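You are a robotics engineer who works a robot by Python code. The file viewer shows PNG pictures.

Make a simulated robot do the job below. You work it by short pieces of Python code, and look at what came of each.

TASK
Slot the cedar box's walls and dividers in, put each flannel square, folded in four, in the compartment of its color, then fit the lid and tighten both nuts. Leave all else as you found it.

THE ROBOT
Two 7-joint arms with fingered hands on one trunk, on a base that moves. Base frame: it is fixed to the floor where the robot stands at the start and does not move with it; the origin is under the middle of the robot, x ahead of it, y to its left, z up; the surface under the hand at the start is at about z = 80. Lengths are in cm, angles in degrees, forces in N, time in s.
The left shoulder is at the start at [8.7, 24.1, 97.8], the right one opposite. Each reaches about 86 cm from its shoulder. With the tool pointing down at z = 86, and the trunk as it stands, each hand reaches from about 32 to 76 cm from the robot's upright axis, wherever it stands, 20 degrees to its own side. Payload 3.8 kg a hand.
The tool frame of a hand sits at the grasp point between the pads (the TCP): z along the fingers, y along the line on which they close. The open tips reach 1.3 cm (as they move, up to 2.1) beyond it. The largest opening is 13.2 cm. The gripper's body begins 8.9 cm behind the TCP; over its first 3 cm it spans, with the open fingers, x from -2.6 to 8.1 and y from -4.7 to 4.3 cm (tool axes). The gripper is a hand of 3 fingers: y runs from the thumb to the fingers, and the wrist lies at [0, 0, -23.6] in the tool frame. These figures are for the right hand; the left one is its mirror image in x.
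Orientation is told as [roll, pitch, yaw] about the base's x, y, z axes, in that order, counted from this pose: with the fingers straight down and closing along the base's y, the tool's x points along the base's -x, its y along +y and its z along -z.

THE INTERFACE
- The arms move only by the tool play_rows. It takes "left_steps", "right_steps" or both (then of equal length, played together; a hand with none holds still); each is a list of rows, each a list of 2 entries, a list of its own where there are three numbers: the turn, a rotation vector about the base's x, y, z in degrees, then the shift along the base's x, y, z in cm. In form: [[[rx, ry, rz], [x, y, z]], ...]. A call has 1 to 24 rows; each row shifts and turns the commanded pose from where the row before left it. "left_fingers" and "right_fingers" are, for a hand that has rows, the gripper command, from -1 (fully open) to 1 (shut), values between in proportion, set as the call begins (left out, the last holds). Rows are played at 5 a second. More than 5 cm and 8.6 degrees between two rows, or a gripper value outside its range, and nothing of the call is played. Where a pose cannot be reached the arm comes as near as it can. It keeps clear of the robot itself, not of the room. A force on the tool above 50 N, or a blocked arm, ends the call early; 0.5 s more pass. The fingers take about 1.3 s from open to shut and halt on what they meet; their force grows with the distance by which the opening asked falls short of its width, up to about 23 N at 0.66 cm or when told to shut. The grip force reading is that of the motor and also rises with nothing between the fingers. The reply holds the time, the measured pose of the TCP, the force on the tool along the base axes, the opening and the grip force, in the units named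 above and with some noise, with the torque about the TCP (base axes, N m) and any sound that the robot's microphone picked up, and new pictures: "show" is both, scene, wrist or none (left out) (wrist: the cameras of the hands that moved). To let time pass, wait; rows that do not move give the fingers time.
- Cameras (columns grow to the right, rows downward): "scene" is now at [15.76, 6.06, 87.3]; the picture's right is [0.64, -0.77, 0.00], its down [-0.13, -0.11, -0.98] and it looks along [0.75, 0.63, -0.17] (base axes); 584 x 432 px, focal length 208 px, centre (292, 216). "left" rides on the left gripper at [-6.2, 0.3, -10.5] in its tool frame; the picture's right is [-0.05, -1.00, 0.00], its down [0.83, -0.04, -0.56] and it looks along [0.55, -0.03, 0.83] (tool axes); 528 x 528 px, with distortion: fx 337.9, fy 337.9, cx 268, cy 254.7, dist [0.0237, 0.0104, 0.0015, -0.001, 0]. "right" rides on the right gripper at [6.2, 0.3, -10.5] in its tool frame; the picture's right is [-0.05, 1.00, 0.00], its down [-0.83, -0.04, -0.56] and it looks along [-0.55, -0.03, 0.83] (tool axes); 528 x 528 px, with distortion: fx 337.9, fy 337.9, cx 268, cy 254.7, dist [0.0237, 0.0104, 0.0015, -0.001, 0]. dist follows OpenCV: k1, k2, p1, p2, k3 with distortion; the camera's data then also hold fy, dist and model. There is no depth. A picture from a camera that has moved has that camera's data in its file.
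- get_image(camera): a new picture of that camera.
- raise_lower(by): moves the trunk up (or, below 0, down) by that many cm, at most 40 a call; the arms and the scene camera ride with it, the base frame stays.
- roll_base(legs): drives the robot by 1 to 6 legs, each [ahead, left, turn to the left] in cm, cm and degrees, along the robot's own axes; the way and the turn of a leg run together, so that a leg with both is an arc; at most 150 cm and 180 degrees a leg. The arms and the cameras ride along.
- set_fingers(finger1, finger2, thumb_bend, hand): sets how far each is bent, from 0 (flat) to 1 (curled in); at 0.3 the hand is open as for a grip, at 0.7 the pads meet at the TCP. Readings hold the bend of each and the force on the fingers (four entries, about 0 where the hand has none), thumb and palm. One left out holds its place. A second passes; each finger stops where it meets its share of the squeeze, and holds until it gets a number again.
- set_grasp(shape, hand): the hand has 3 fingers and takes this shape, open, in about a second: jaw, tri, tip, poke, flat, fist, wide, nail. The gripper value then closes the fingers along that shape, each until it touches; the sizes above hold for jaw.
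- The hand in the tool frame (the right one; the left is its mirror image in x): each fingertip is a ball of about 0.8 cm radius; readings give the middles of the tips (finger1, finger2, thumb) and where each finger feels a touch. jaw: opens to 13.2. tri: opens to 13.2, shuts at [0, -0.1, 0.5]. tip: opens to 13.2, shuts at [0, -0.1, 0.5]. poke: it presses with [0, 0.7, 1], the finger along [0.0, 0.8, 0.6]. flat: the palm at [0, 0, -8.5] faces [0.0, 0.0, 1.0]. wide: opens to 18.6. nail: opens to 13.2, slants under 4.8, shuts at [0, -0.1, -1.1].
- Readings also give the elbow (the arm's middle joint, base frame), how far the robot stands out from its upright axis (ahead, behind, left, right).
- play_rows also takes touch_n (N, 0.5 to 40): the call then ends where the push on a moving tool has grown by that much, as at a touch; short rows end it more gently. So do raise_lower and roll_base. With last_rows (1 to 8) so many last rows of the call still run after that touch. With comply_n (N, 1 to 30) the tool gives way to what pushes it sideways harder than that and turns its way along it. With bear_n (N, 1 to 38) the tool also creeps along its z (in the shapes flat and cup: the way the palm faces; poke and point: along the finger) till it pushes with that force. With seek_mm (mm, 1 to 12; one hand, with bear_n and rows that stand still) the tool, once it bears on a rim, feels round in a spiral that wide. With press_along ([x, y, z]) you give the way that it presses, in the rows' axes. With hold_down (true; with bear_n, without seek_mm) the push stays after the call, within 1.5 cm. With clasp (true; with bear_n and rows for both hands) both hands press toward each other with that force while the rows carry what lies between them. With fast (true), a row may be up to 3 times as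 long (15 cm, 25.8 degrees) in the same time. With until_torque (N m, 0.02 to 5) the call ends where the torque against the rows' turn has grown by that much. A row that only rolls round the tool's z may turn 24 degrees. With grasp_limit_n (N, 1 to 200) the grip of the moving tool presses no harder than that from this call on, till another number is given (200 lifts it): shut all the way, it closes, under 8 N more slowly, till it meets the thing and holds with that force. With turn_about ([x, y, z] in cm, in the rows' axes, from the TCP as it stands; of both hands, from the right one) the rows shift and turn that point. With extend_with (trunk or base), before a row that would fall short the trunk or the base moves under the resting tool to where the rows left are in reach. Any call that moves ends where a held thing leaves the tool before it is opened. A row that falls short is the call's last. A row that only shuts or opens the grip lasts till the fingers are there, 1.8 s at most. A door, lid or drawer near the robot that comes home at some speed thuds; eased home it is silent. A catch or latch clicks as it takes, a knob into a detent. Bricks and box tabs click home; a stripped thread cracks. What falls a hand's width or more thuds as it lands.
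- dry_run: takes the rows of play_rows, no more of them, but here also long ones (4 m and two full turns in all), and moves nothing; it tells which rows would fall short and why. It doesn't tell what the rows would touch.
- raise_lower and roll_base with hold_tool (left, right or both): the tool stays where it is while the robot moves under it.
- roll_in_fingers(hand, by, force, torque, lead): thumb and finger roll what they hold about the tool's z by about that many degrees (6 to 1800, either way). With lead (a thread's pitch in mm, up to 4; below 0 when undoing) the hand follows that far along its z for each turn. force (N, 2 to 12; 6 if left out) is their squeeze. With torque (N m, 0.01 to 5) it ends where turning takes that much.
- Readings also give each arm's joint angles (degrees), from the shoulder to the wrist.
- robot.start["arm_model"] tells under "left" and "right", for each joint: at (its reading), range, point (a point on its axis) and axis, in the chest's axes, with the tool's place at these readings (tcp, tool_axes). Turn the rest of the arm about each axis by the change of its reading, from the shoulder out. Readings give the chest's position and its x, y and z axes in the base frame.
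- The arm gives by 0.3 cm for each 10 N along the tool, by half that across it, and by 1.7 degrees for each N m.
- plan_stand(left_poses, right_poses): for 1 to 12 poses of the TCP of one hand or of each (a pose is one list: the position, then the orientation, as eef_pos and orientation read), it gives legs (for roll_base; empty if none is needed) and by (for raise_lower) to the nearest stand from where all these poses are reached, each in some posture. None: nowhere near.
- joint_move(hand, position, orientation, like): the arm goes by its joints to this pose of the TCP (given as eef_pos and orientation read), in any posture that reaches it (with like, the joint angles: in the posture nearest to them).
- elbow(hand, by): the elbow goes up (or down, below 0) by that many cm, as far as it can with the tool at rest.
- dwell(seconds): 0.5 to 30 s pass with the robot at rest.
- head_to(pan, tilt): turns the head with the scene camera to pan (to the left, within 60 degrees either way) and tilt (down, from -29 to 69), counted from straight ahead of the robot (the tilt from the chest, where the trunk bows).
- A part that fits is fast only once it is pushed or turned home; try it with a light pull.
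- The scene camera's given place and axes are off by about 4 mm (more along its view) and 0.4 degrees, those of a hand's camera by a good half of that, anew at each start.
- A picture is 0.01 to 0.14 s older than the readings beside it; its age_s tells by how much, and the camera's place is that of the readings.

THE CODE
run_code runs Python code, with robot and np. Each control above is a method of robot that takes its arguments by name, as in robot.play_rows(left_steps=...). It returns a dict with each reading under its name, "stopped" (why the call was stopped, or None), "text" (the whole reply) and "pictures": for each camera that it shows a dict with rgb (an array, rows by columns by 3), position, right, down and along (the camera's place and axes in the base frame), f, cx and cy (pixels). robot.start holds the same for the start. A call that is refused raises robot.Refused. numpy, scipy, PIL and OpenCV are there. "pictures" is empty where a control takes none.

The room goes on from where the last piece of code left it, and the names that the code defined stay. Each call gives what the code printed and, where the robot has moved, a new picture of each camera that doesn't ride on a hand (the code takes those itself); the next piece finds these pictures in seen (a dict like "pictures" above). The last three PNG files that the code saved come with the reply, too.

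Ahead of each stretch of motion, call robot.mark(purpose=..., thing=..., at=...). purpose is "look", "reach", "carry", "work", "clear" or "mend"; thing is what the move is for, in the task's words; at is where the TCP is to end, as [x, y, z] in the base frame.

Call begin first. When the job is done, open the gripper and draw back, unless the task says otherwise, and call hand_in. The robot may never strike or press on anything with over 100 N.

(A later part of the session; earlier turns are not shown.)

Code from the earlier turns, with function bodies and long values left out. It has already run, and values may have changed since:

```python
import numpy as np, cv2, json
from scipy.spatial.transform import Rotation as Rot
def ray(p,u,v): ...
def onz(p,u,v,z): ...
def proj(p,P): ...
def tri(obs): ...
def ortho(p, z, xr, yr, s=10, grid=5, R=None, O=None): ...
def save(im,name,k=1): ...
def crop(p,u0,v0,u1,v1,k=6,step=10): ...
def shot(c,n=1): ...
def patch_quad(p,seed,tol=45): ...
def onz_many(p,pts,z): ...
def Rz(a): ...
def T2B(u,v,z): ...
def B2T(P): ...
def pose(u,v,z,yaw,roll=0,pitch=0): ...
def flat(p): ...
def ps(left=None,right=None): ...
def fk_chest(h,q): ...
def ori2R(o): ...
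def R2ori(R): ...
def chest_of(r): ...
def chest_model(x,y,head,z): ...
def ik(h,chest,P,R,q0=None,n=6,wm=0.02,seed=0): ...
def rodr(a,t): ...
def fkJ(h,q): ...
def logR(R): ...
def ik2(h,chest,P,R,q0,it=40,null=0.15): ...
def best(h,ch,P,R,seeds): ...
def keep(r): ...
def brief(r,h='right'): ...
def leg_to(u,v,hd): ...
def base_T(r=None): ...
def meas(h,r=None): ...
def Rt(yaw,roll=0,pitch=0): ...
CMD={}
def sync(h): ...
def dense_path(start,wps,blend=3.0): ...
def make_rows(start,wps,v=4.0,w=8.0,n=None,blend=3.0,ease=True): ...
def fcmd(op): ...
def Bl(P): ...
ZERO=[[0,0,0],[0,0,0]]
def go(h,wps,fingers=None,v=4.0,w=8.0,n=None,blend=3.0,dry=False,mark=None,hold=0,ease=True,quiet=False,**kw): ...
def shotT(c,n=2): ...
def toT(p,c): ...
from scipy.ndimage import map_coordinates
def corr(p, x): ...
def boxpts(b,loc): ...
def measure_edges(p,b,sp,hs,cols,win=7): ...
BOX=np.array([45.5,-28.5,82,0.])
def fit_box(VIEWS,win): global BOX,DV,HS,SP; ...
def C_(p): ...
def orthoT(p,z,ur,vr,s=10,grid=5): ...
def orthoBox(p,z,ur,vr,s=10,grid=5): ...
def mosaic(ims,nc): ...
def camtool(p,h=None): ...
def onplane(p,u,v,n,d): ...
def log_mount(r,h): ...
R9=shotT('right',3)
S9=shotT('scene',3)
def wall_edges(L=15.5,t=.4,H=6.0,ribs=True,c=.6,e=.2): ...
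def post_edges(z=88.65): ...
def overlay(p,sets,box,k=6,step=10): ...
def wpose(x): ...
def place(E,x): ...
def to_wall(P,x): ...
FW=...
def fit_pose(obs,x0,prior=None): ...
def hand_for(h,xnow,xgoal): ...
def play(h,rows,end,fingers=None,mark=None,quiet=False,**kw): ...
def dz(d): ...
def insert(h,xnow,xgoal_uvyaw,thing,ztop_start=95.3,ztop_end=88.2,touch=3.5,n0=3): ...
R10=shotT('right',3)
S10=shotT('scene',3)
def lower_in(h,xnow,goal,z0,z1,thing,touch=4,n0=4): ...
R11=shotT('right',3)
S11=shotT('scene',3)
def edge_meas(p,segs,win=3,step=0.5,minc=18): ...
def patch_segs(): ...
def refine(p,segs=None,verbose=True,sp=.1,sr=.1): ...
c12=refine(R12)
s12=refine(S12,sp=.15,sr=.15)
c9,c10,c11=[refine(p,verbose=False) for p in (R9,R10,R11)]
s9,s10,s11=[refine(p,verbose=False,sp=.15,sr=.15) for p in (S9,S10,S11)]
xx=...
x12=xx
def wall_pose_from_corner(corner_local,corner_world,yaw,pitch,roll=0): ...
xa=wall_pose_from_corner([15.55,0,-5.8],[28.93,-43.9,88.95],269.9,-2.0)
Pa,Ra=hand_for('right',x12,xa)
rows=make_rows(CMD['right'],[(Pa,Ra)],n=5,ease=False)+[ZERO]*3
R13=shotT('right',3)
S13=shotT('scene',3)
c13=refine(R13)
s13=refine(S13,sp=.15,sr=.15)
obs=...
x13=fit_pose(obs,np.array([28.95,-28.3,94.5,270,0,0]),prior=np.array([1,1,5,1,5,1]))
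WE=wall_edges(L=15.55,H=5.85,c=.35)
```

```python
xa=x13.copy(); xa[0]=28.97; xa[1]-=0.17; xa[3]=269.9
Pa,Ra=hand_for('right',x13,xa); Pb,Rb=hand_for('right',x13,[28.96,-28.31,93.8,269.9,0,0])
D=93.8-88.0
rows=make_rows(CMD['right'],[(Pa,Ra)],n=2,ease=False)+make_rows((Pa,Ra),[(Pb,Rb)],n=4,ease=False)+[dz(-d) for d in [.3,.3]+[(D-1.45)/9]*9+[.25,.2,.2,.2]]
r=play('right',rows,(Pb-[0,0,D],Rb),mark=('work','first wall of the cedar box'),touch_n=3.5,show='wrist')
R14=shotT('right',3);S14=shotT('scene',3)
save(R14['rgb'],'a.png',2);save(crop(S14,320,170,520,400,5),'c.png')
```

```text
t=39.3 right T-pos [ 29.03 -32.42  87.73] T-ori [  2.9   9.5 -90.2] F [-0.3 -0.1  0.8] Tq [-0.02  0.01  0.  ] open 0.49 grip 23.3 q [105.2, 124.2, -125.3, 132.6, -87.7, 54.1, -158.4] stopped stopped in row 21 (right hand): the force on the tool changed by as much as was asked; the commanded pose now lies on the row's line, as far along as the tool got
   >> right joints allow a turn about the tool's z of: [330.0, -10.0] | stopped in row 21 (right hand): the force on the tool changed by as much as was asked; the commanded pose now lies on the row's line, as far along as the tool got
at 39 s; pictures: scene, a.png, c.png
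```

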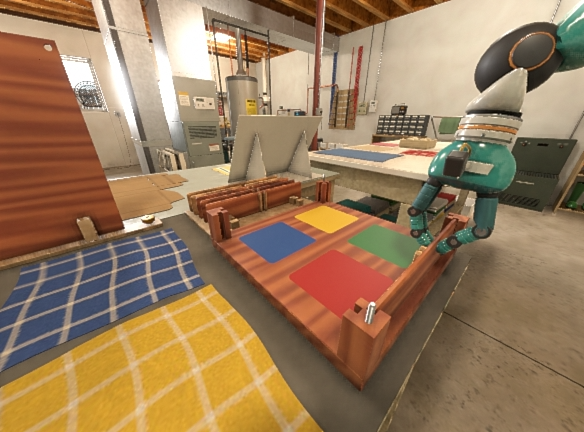

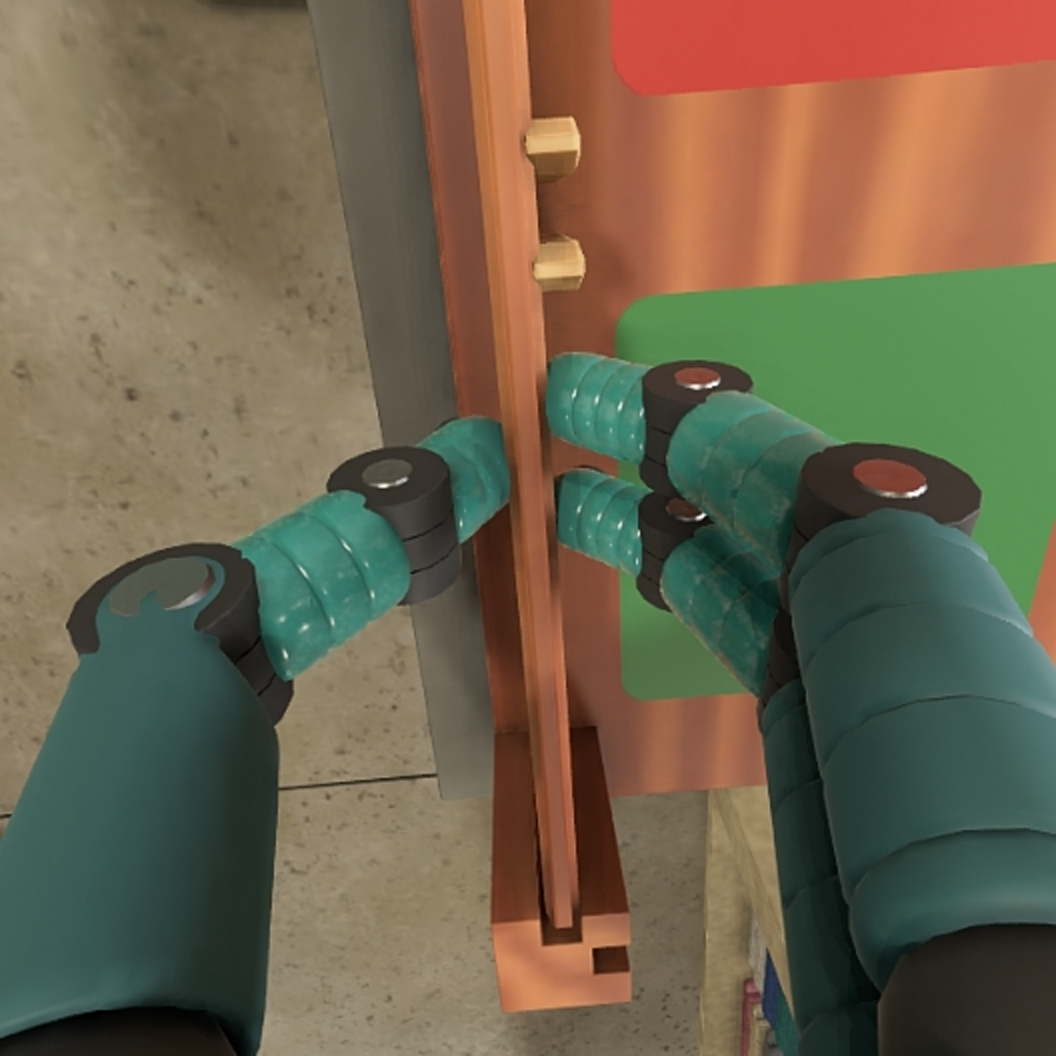

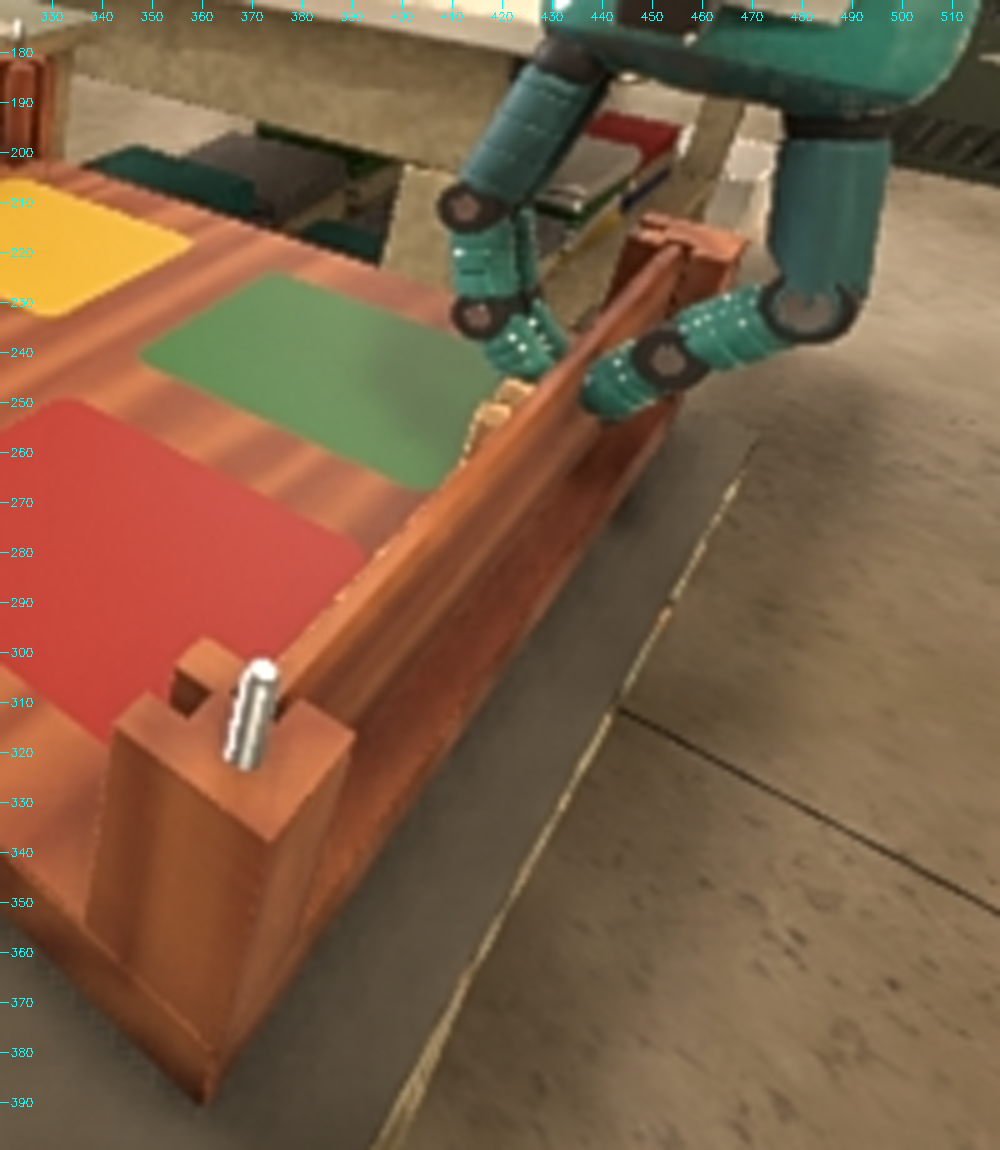

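```python
c14=refine(R14);s14=refine(S14,sp=.15,sr=.15)
obs=[(c14,FW['A'],(281.5,463.5),.5),(c14,FW['B'],(275.5,71.5),.7),(c14,FW['C'],(278,134),.7)]
print('A at top z 88.4:',onz(c14,281.5,463.5,88.4))
P0,R0_=CMD['right']
r=play('right',[ZERO,ZERO,dz(1.0),dz(2.0)],(P0+[0,0,3],R0_),fingers=fcmd(2.2),mark=('clear','first wall of the cedar box'))
wp=[((34,-31,97),Rt(255)),((55,-27,97),Rt(160)),((69,-25,93.5),Rt(97)),((70.58,-25,90.5),Rt(90))]
d=go('right',wp,dry=True,w=8.5,v=4.8)
if 'every row is in reach' in d['text']:
    r=go('right',wp,w=8.5,v=4.8,fingers=fcmd(1.25),mark=('reach','second wall of the cedar box'),show='wrist');log_mount(r,'right')
R15=shotT('right',3);S15=shotT('scene',3)
save(R15['rgb'],'a.png',2);save(crop(S15,320,170,520,400,5),'c.png')
```

```text
refine [-0.13 -0.09  0.05  0.05  0.03 -0.06] 86 med 0.12
refine [-0.11  0.08  0.02 -0.09 -0.06  0.07] 397 med 0.18
A at top z 88.4: [ 28.98580207 -43.82384285  88.4       ]
t=41.5 right T-pos [ 28.87 -32.52  90.86] T-ori [  2.8   9.3 -90.1] F [-0.3  0.7  0.2] Tq [-0.   -0.03  0.01] open 2.27 grip 0.0 q [106.1, 127.9, -119.4, 133.9, -84.1, 60.8, -159.6] stopped None
   >> right joints allow a turn about the tool's z of: [330.0, -10.0]
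23 rows
right hand would fall short: row 23 (row 23: the arm is stretched; short by 0.6 cm and 1.0 degrees; the last pose is in reach with the trunk moved by -10.0 cm; with extend_with the robot looks for a place from which the rows are in reach)
right fingertips at the last pose, as now bent (base frame): [[73.2, 4.3, 90.0], [72.2, 6.5, 90.0], [76.3, 7.0, 90.1]]
at 42 s; pictures: scene, a.png, c.png
```

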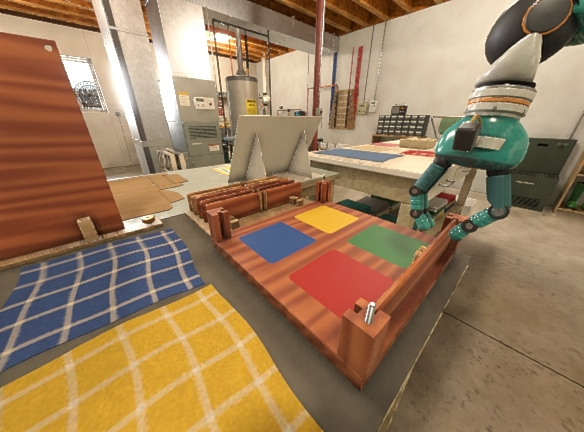

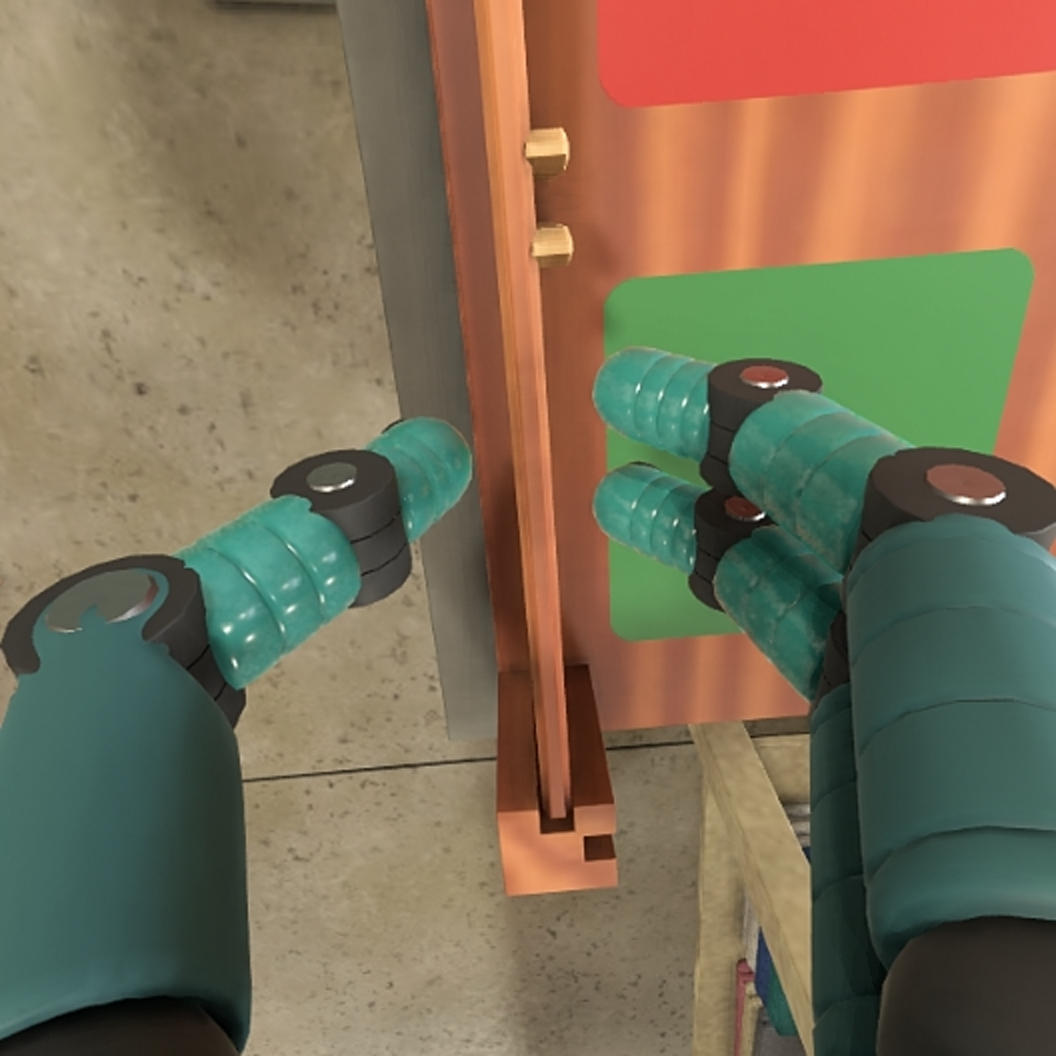

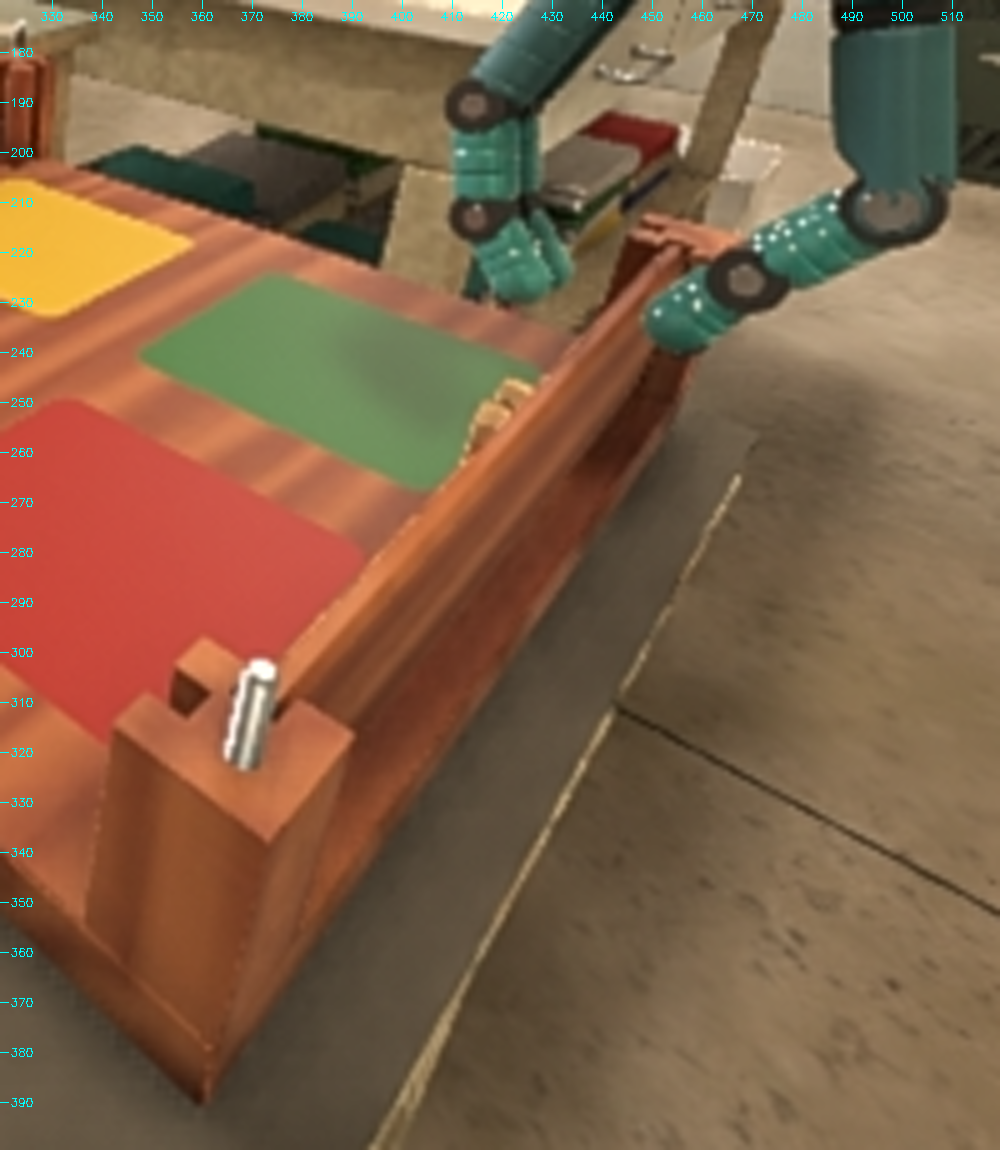

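```python
def drive(u,v,hd,mark,**kw):
    leg=leg_to(u,v,hd); robot.mark(purpose=mark[0],thing=mark[1])
    r=keep(robot.roll_base(legs=[leg],**kw)); print('leg',leg,'->',base_T(),r['stopped']); 
    sync('right');sync('left'); return r
r=drive(9.5,8,2,('reach','second wall of the cedar box')); brief(r)
wp=[((42,-31,97),Rt(250)),((58,-27,97),Rt(160)),((69,-25,93.5),Rt(97)),((70.58,-25,90.5),Rt(90))]
d=go('right',wp,dry=True,w=8.5,v=4.8)
if 'every row is in reach' in d['text']:
    r=go('right',wp,w=8.5,v=4.8,fingers=fcmd(1.25),mark=('reach','second wall of the cedar box'),show='wrist');log_mount(r,'right')
R15=shotT('right',3);S15=shotT('scene',3)
c15=refine(R15)
save(R15['rgb'],'a.png',2)
save(orthoT(c15,87.0,(66,82),(-31,-11),45,1),'b.png')
```

```text
leg [4.26, -1.63, 2.5] -> (array([9.36, 7.97]), 1.9, 117.22) None
t=43.0 right T-pos [ 34.87 -33.12  90.82] T-ori [  2.8   9.2 -87.6] F [-1.2 -0.5 -0.6] Tq [-0.02  0.01  0.  ] open 2.27 grip 0.0 q [106.0, 127.9, -119.3, 133.9, -84.2, 60.9, -159.5] stopped None
23 rows
every row is in reach
right fingertips at the last pose, as now bent (base frame): [[73.4, 4.5, 90.0], [72.4, 6.7, 90.0], [76.4, 7.2, 90.1]]
t=48.1 right T-pos [ 70.5  -24.87  90.41] T-ori [-0.2  0.  89.7] F [-0.3 -0.5 -0.1] Tq [-0.01 -0.    0.02] open 1.22 grip 0.2 q [102.6, 55.4, -112.9, 56.6, -59.3, 68.4, 15.9] stopped None
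   >> right joints allow a turn about the tool's z of: [170.0, -190.0]
refine [-0.01 -0.01 -0.   -0.01  0.01  0.01] 15 med 0.02
at 48 s; pictures: scene, a.png, b.png
```

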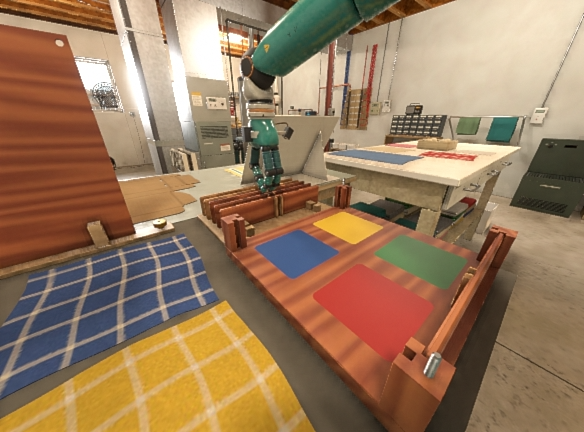

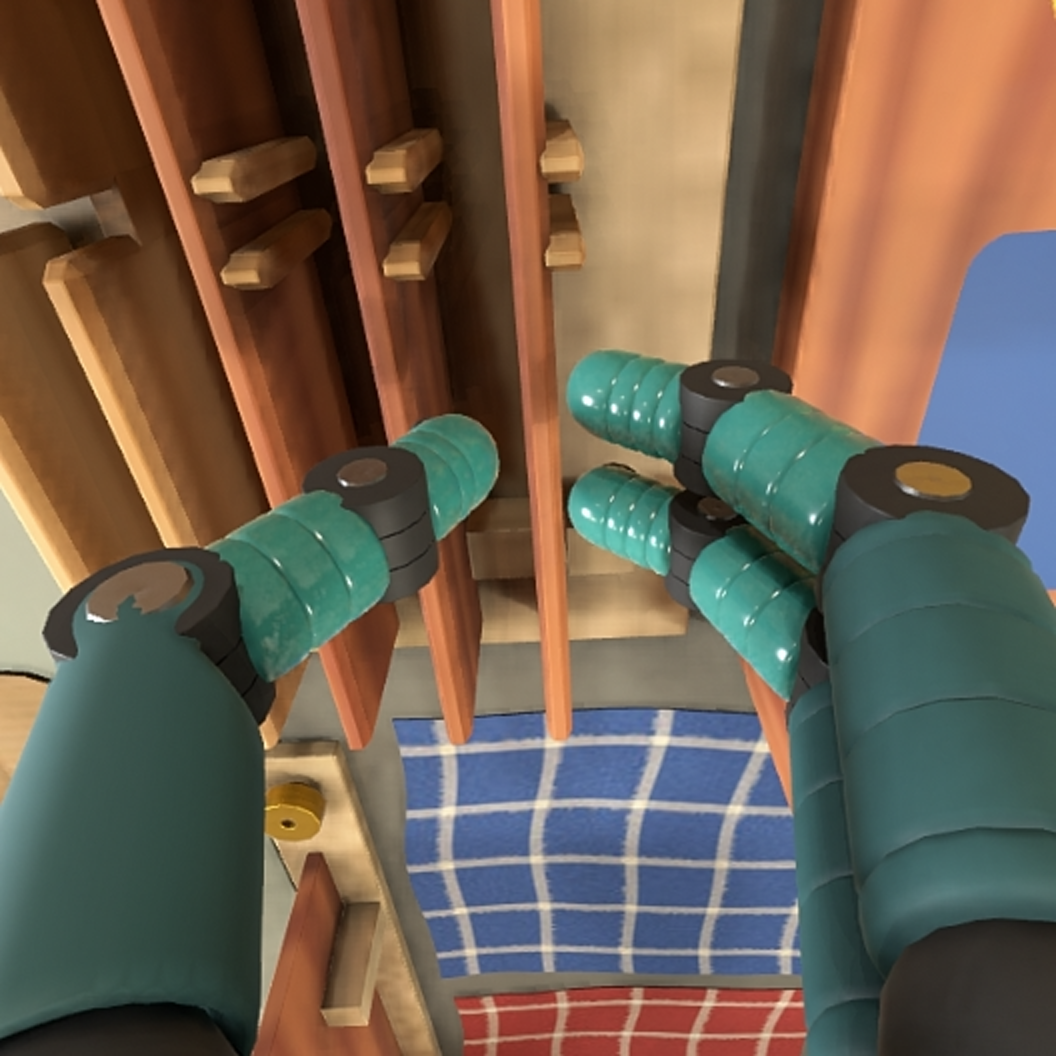

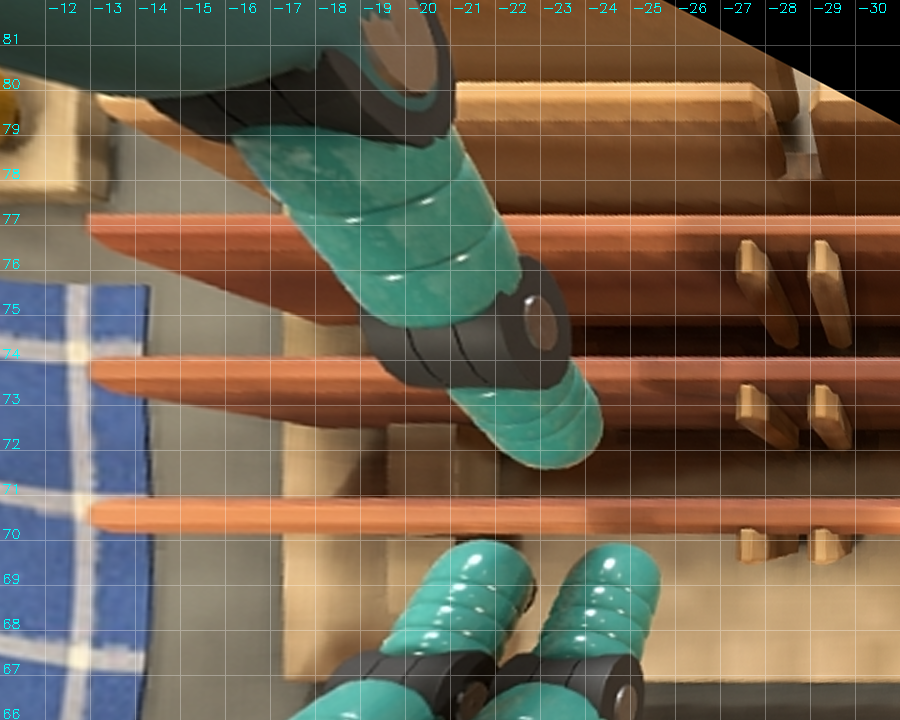

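```python
def grab_board(u,v,name,z=86.35,yaw=90):
    r=go('right',[((u,v,z+.3),Rt(yaw))],v=1.2,mark=('reach',name),touch_n=4)
    if r['stopped']: return r
    r=go('right',[((u+.02,v,z),Rt(yaw))],fingers=1,n=2,hold=2,mark=('reach',name),show='wrist');log_mount(r,'right')
    return r
r=grab_board(70.53,-25,'second wall of the cedar box')
R16=shotT('right',2)
if not r['stopped'] and 0.35<r['right_opening']<1.0:
    wp=[((70.55,-25,90),Rt(90)),((69.5,-25,97),Rt(90)),((58,-19,99),Rt(135)),((44,-12.3,98.5),Rt(176)),((41.95,-11.95,95.6),Rt(179.9))]
    d=go('right',wp,dry=True,w=8.4,blend=2)
    if 'every row is in reach' in d['text']:
        r=go('right',wp,w=8.4,blend=2,mark=('carry','second wall of the cedar box'),show='wrist');log_mount(r,'right')
R17=shotT('right',3);S17=shotT('scene',3)
c17=refine(R17);s17=refine(S17,sp=.15,sr=.15)
save(R17['rgb'],'a.png',2)
save(mosaic([overlay(c17,[],(230,50,320,180),6),overlay(c17,[(post_edges(),(255,255,0))],(230,320,320,460),6)],2),'b.png')
save(overlay(s17,[(post_edges(),(255,255,0))],(210,170,490,410),5),'c.png')
```

```text
t=50.0 right T-pos [ 70.59 -24.91  86.62] T-ori [-0.2  0.  89.8] F [-0.4  1.1 -0.4] Tq [-0.   -0.01  0.01] open 1.22 grip 0.0 q [98.6, 53.5, -112.5, 54.6, -59.7, 65.3, 15.2] stopped None
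   >> right joints allow a turn about the tool's z of: [170.0, -190.0]
t=51.2 right T-pos [ 70.47 -24.99  86.33] T-ori [-0.2  0.1 89.8] F [-0.3  0.1  0.3] Tq [-0.01  0.   -0.03] open 0.5 grip 22.6 q [98.3, 53.3, -112.5, 54.5, -59.7, 65.1, 15.1] stopped None
   >> right joints allow a turn about the tool's z of: [170.0, -190.0]
15 rows
every row is in reach
right fingertips at the last pose, as now bent (base frame): [[44.6, 6.0, 95.1], [42.4, 5.1, 95.1], [42.8, 7.3, 95.3]]
t=54.8 right T-pos [ 42.1  -11.9   95.42] T-ori [ -0.3  -0.2 179.6] F [ 0.4  0.1 -1. ] Tq [-0.01  0.04  0.  ] open 0.5 grip 22.5 q [117.5, 78.3, -108.9, 136.6, -82.2, 64.9, -12.0] stopped None
   >> right joints allow a turn about the tool's z of: [180.0, -160.0]
refine [ 0.02 -0.06  0.14  0.16  0.02 -0.12] 105 med 0.14
refine [-0.13  0.05 -0.06 -0.1  -0.08  0.08] 276 med 0.15
at 55 s; pictures: scene, a.png, b.png, c.png
```

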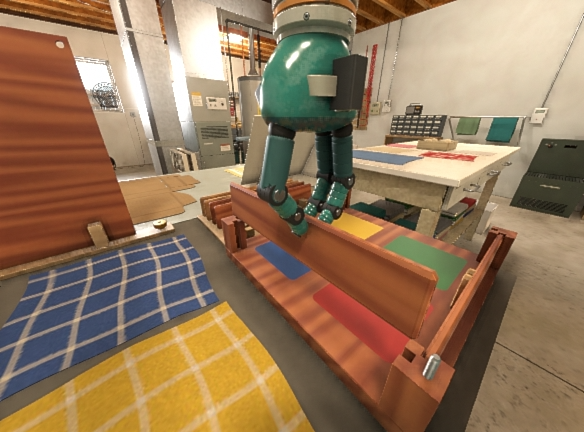

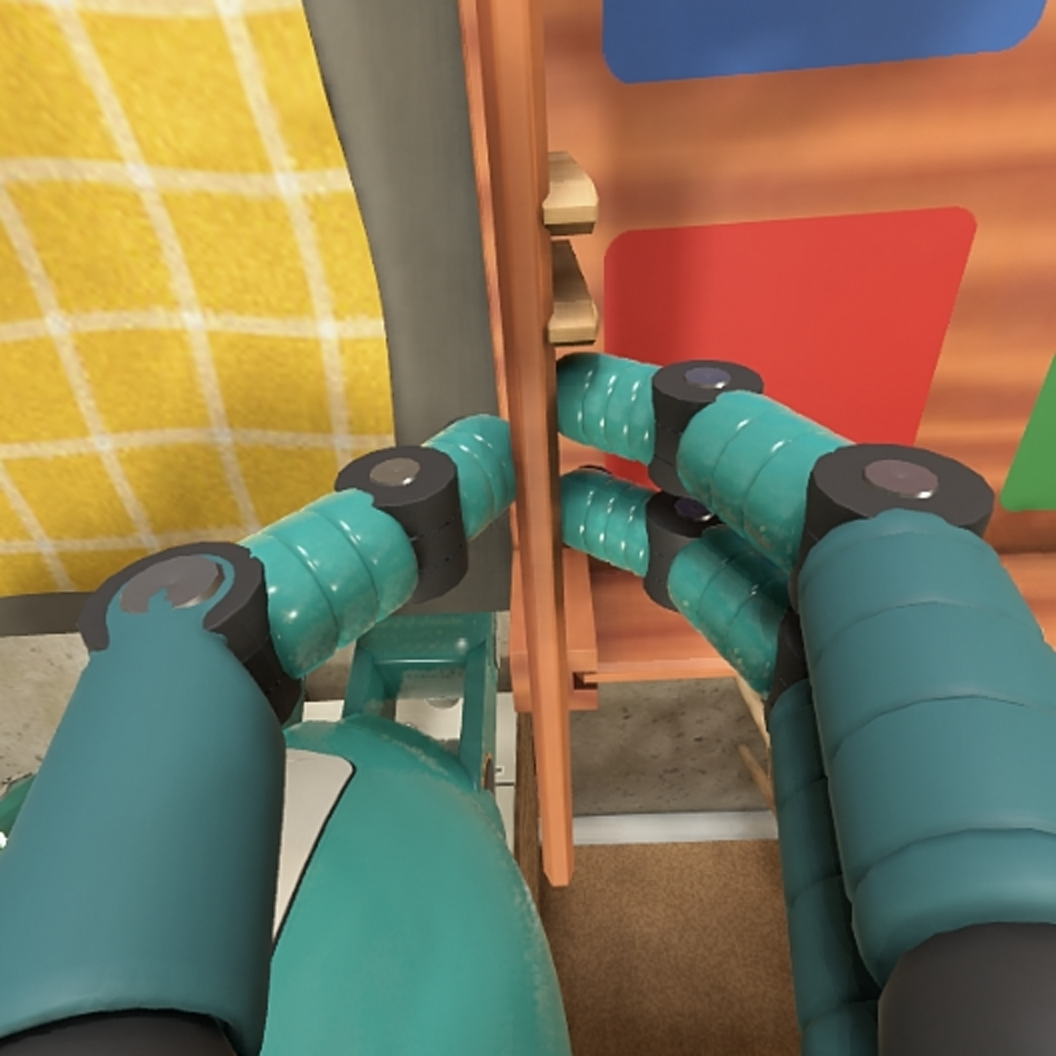

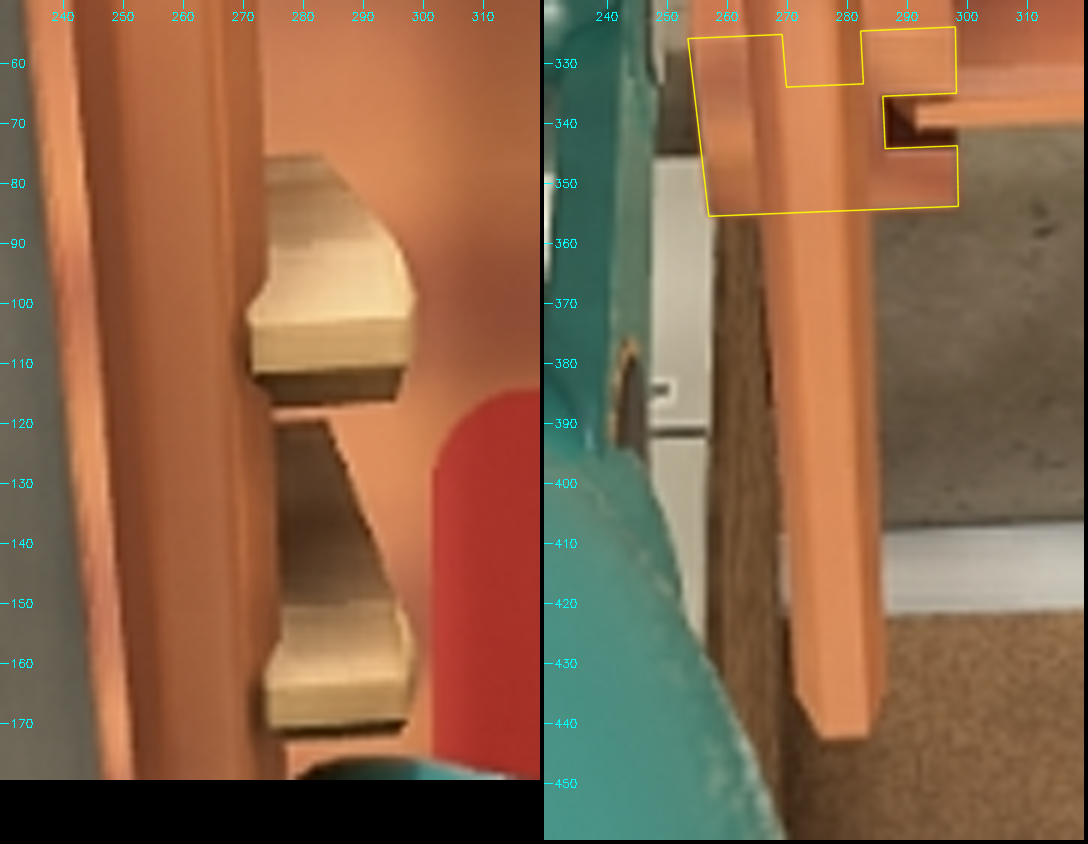

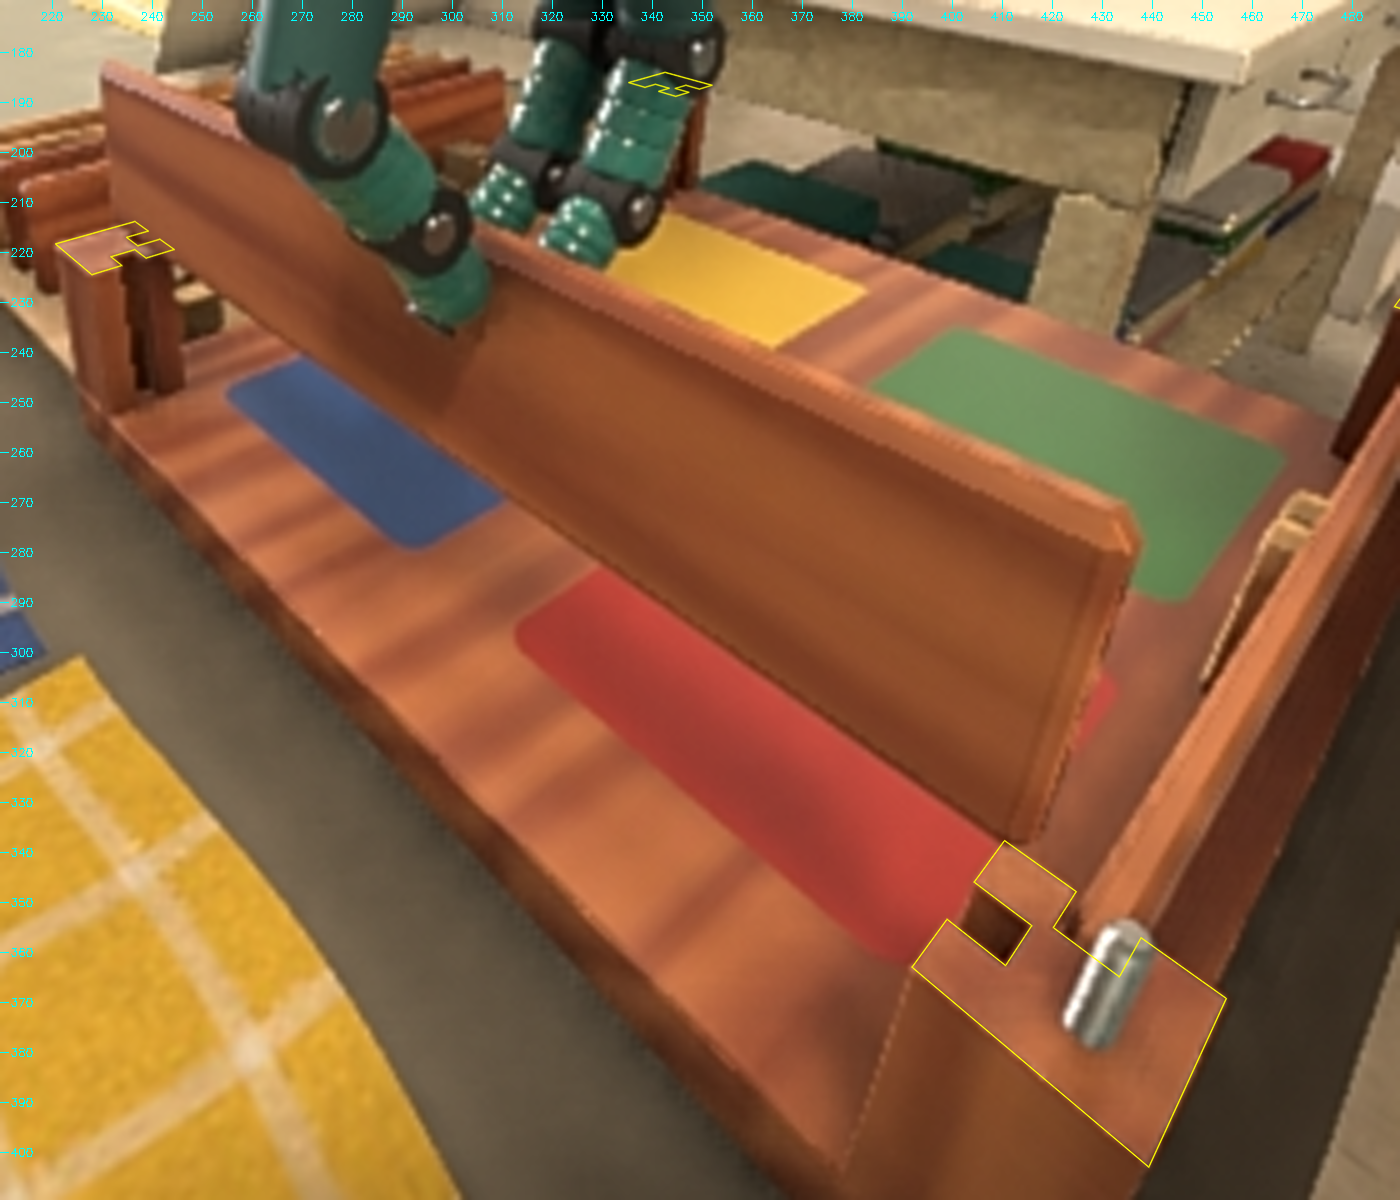

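```python
FW['D1']=FW['D']-[1.65,0,0]
obs=[(c17,FW['A'],(279.3,442.3),.5),(c17,FW['B'],(284,106.8),.5),(c17,FW['C'],(285.5,166.7),.5),(c17,FW['D'],(283.7,119.3),.7),(c17,FW['D1'],(283,75.5),.7),
(s17,(15.4,.2,0),(433.5,270.7),1.),(s17,(15.45,0,-5.85),(414.5,338),1.),(s17,(-15.4,0,0),(231,182.3),1.)]
x17=fit_pose(obs,np.array([45.3,-11.95,96,180,0,0]))
print(np.round(place(np.array([[-15.55,0,-5.85],[15.55,0,-5.85]]),x17),2),np.round(boxpts(BOX,[[15.55,16.4,0],[-15.55,16.4,0],[0,16.4,0]]),2))
save(overlay(s17,[(place(WE,x17),(0,255,255)),(post_edges(),(255,255,0))],(210,170,490,410),5),'c.png')
```

```text
pose [ 45.69 -12.13  96.21 179.29  -1.65  -1.93] sd [0.01 0.01 0.04 0.1  0.14 0.22] res [-0.   0.3  0.4 -0.4 -0.6 -0.2  0.3 -0.6 -0.1  0.5  2.4  1.1 -0.8 -0.2
  0.2 -0.5]
[[ 61.07 -12.12  89.92]
 [ 29.99 -11.73  90.82]] [[ 60.92 -11.98  82.54]
 [ 29.82 -11.92  82.54]
 [ 45.37 -11.95  82.54]]
at 55 s; pictures: c.png
```

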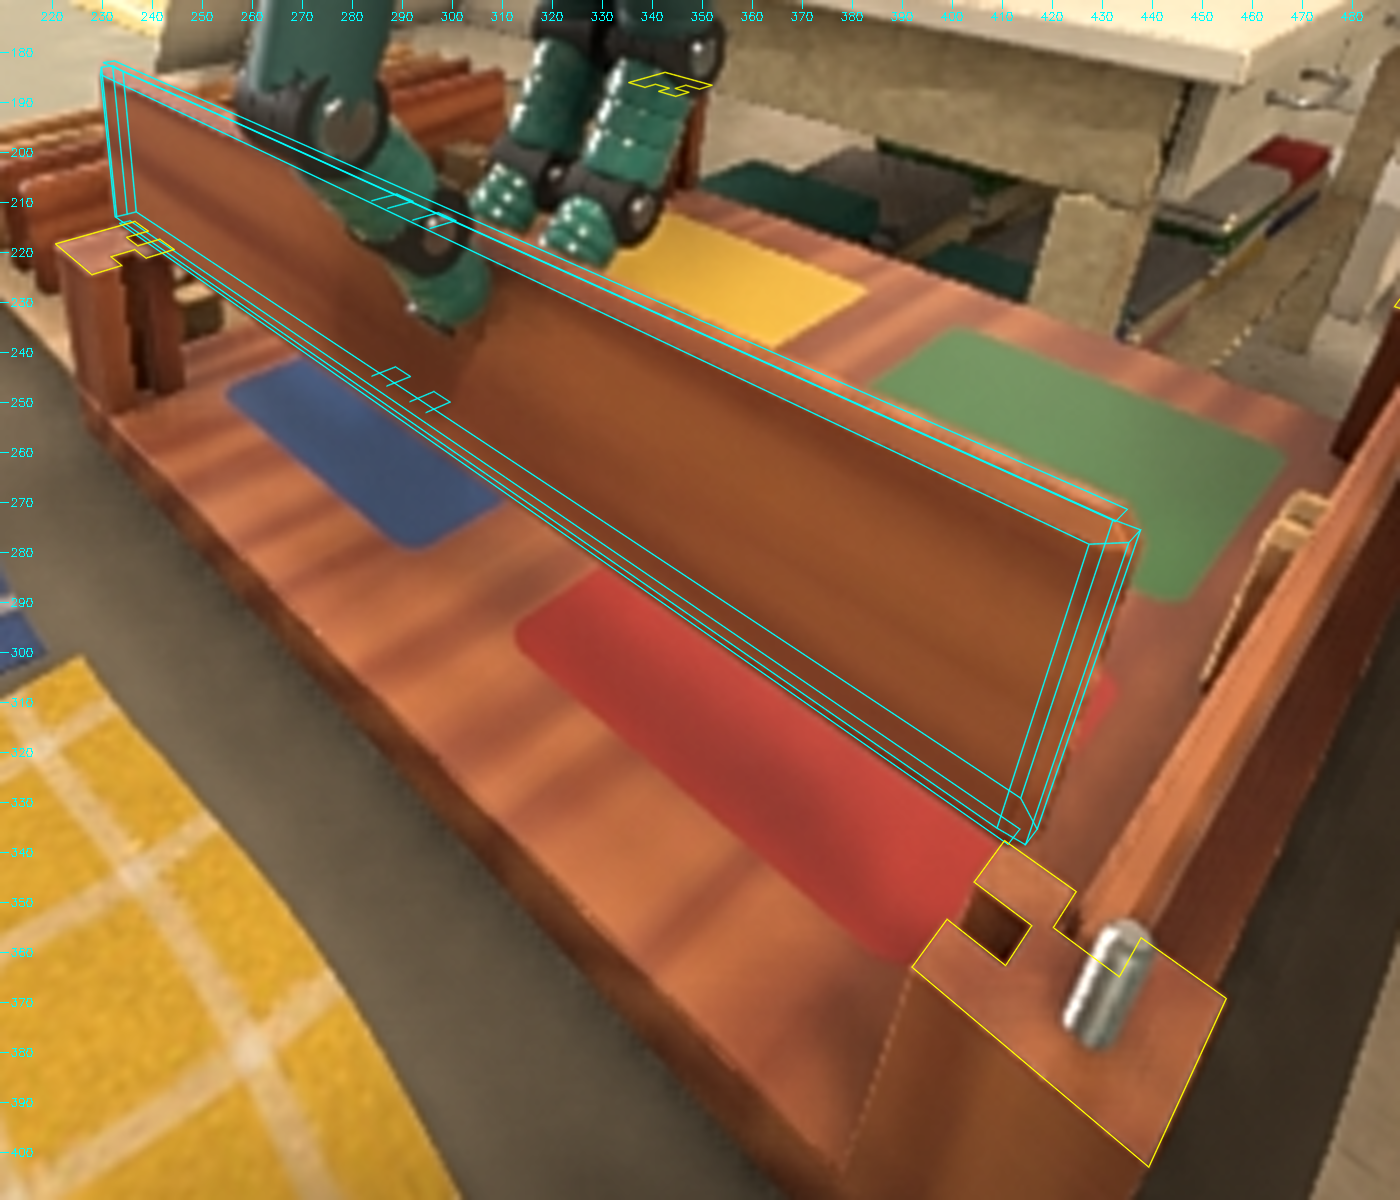

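```python
def camR(c): return np.array([c['right'],c['down'],c['along']]).T
def carry_pose(x,c0,c1):
    D=camR(c1)@camR(c0).T; P,R=wpose(x); P=np.array(c1['position'])+D@(P-np.array(c0['position'])); R=D@R
    e=Rot.from_matrix(R).as_euler('ZYX',degrees=True); e[0]=x[3]+(e[0]-x[3]+180)%360-180
    return np.r_[P,e]
def find_tip(c,uv,win=7):
    im=c['rgb'].astype(float); vs=np.arange(uv[1]-win-1.5,uv[1]+win+1.51,.25)
    pr=np.mean([np.stack([map_coordinates(im[...,k],[vs,np.full_like(vs,uv[0]+o)],order=1) for k in range(3)],-1) for o in(-2,-1,0,1,2)],0)
    ref=pr[:6].mean(0); d=np.linalg.norm(pr-ref,axis=1); g=np.linalg.norm(np.gradient(pr,axis=0),axis=1); i=int(np.argmax(g[6:-6]))+6
    A=pr[i-6];B=pr[i+6]; f=(pr[i-6:i+7]-A)@(B-A)/((B-A)@(B-A)); return vs[i-6]+np.trapezoid(1-f,dx=.25)
def retrack(x0,c0,c1,gx,Apt):
    x=carry_pose(x0,c0,c1); P,R=wpose(x); uv=proj(c1,R@Apt+P)
    P0,R0=wpose(x0); uv0=proj(c0,R0@Apt+P0); dv=find_tip(c1,uv)-find_tip(c0,uv0)
    piv=np.array([gx,0,-1.0]); W=R@piv+P
    def f(a):
        xx=wall_pose_from_corner(piv,W,x[3],x[4]+a,x[5]); Pp,Rr=wpose(xx); return proj(c1,Rr@Apt+Pp)[1]-uv[1],xx
    a=dv/f(1.0)[0]; xx=f(a)[1]; print('tip shift px',round(dv,1),'pitch creep',round(a,2),'pose',np.round(xx,2)); return xx
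def slot_goal(side):
    loc={'near':([-16.4,0,0],270),'left':([0,16.4,0],180),'far':([16.4,0,0],90),'right':([0,-16.4,0],0)}[side]
    P=boxpts(BOX,loc[0]); return np.array([P[0],P[1],loc[1]+BOX[3]])
def level_and_insert(x,c,g,gx,name,zhover=94.85,zend=88.05,Apt=None,touch=3.5):
    Apt=FW['A'] if Apt is None else Apt
    P,R=hand_for('right',x,[g[0],g[1],zhover,g[2],0,0])
    r=play('right',make_rows(CMD['right'],[(P,R)],n=4)+[ZERO],(P,R),mark=('carry',name),touch_n=4,show='wrist')
    p=shotT('right',2); c1=refine(p); x1=retrack(x,c,c1,gx,Apt)
    if r['stopped']: return r,x1,c1
    P,R=hand_for('right',x1,[g[0],g[1],zhover-.15,g[2],0,0]); D=zhover-.15-zend; k=int(np.ceil((D-1.85)/.5))
    rows=make_rows(CMD['right'],[(P,R)],n=2,ease=False)+[dz(-d) for d in [.2,.25,.25,.3]+[(D-1.85)/k]*k+[.25,.2,.2,.2]]
    r=play('right',rows,(P-[0,0,D],R),mark=('work',name),touch_n=touch,show='wrist')
    return r,x1,c1
r,x18,c18=level_and_insert(x17,c17,slot_goal('left'),3.4,'second wall of the cedar box')
R19=shotT('right',3);S19=shotT('scene',3)
c19=refine(R19); x19=retrack(x18,c18,c19,3.4,FW['A'])
save(R19['rgb'],'a.png',2);save(crop(S19,210,170,490,410,4),'c.png')
```

```text
t=56.0 right T-pos [ 41.78 -11.81  94.07] T-ori [   1.8    1.6 -179.9] F [-0.1 -0.6 -1.1] Tq [ 0.02  0.05 -0.02] open 0.5 grip 23.1 q [116.2, 75.7, -109.8, 138.7, -88.1, 64.7, -6.5] stopped None
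   >> right joints allow a turn about the tool's z of: [180.0, -160.0]
refine [-0.04 -0.12 -0.04  0.09 -0.04 -0.08] 98 med 0.13
tip shift px 0.3 pitch creep -0.08 pose [ 4.5200e+01 -1.1940e+01  9.4830e+01  1.7983e+02 -2.0000e-02 -1.0000e-02]
t=60.5 right T-pos [ 41.97 -11.75  87.75] T-ori [   1.8    1.6 -179.8] F [ 0.8 -0.   0.7] Tq [-0.03  0.01 -0.02] open 0.51 grip 23.2 q [109.2, 70.7, -114.1, 136.7, -99.9, 59.5, -0.9] stopped stopped in row 20 (right hand): the force on the tool changed by as much as was asked; the commanded pose now lies on the row's line, as far along as the tool got
   >> right joints allow a turn about the tool's z of: [170.0, -170.0] | stopped in row 20 (right hand): the force on the tool changed by as much as was asked; the commanded pose now lies on the row's line, as far along as the tool got
refine [-0.01 -0.11 -0.01  0.07  0.01 -0.03] 77 med 0.13
tip shift px 0.0 pitch creep -0.01 pose [ 4.5400e+01 -1.1910e+01  8.8490e+01  1.7983e+02  7.0000e-02 -7.0000e-02]
at 60 s; pictures: scene, a.png, c.png
```

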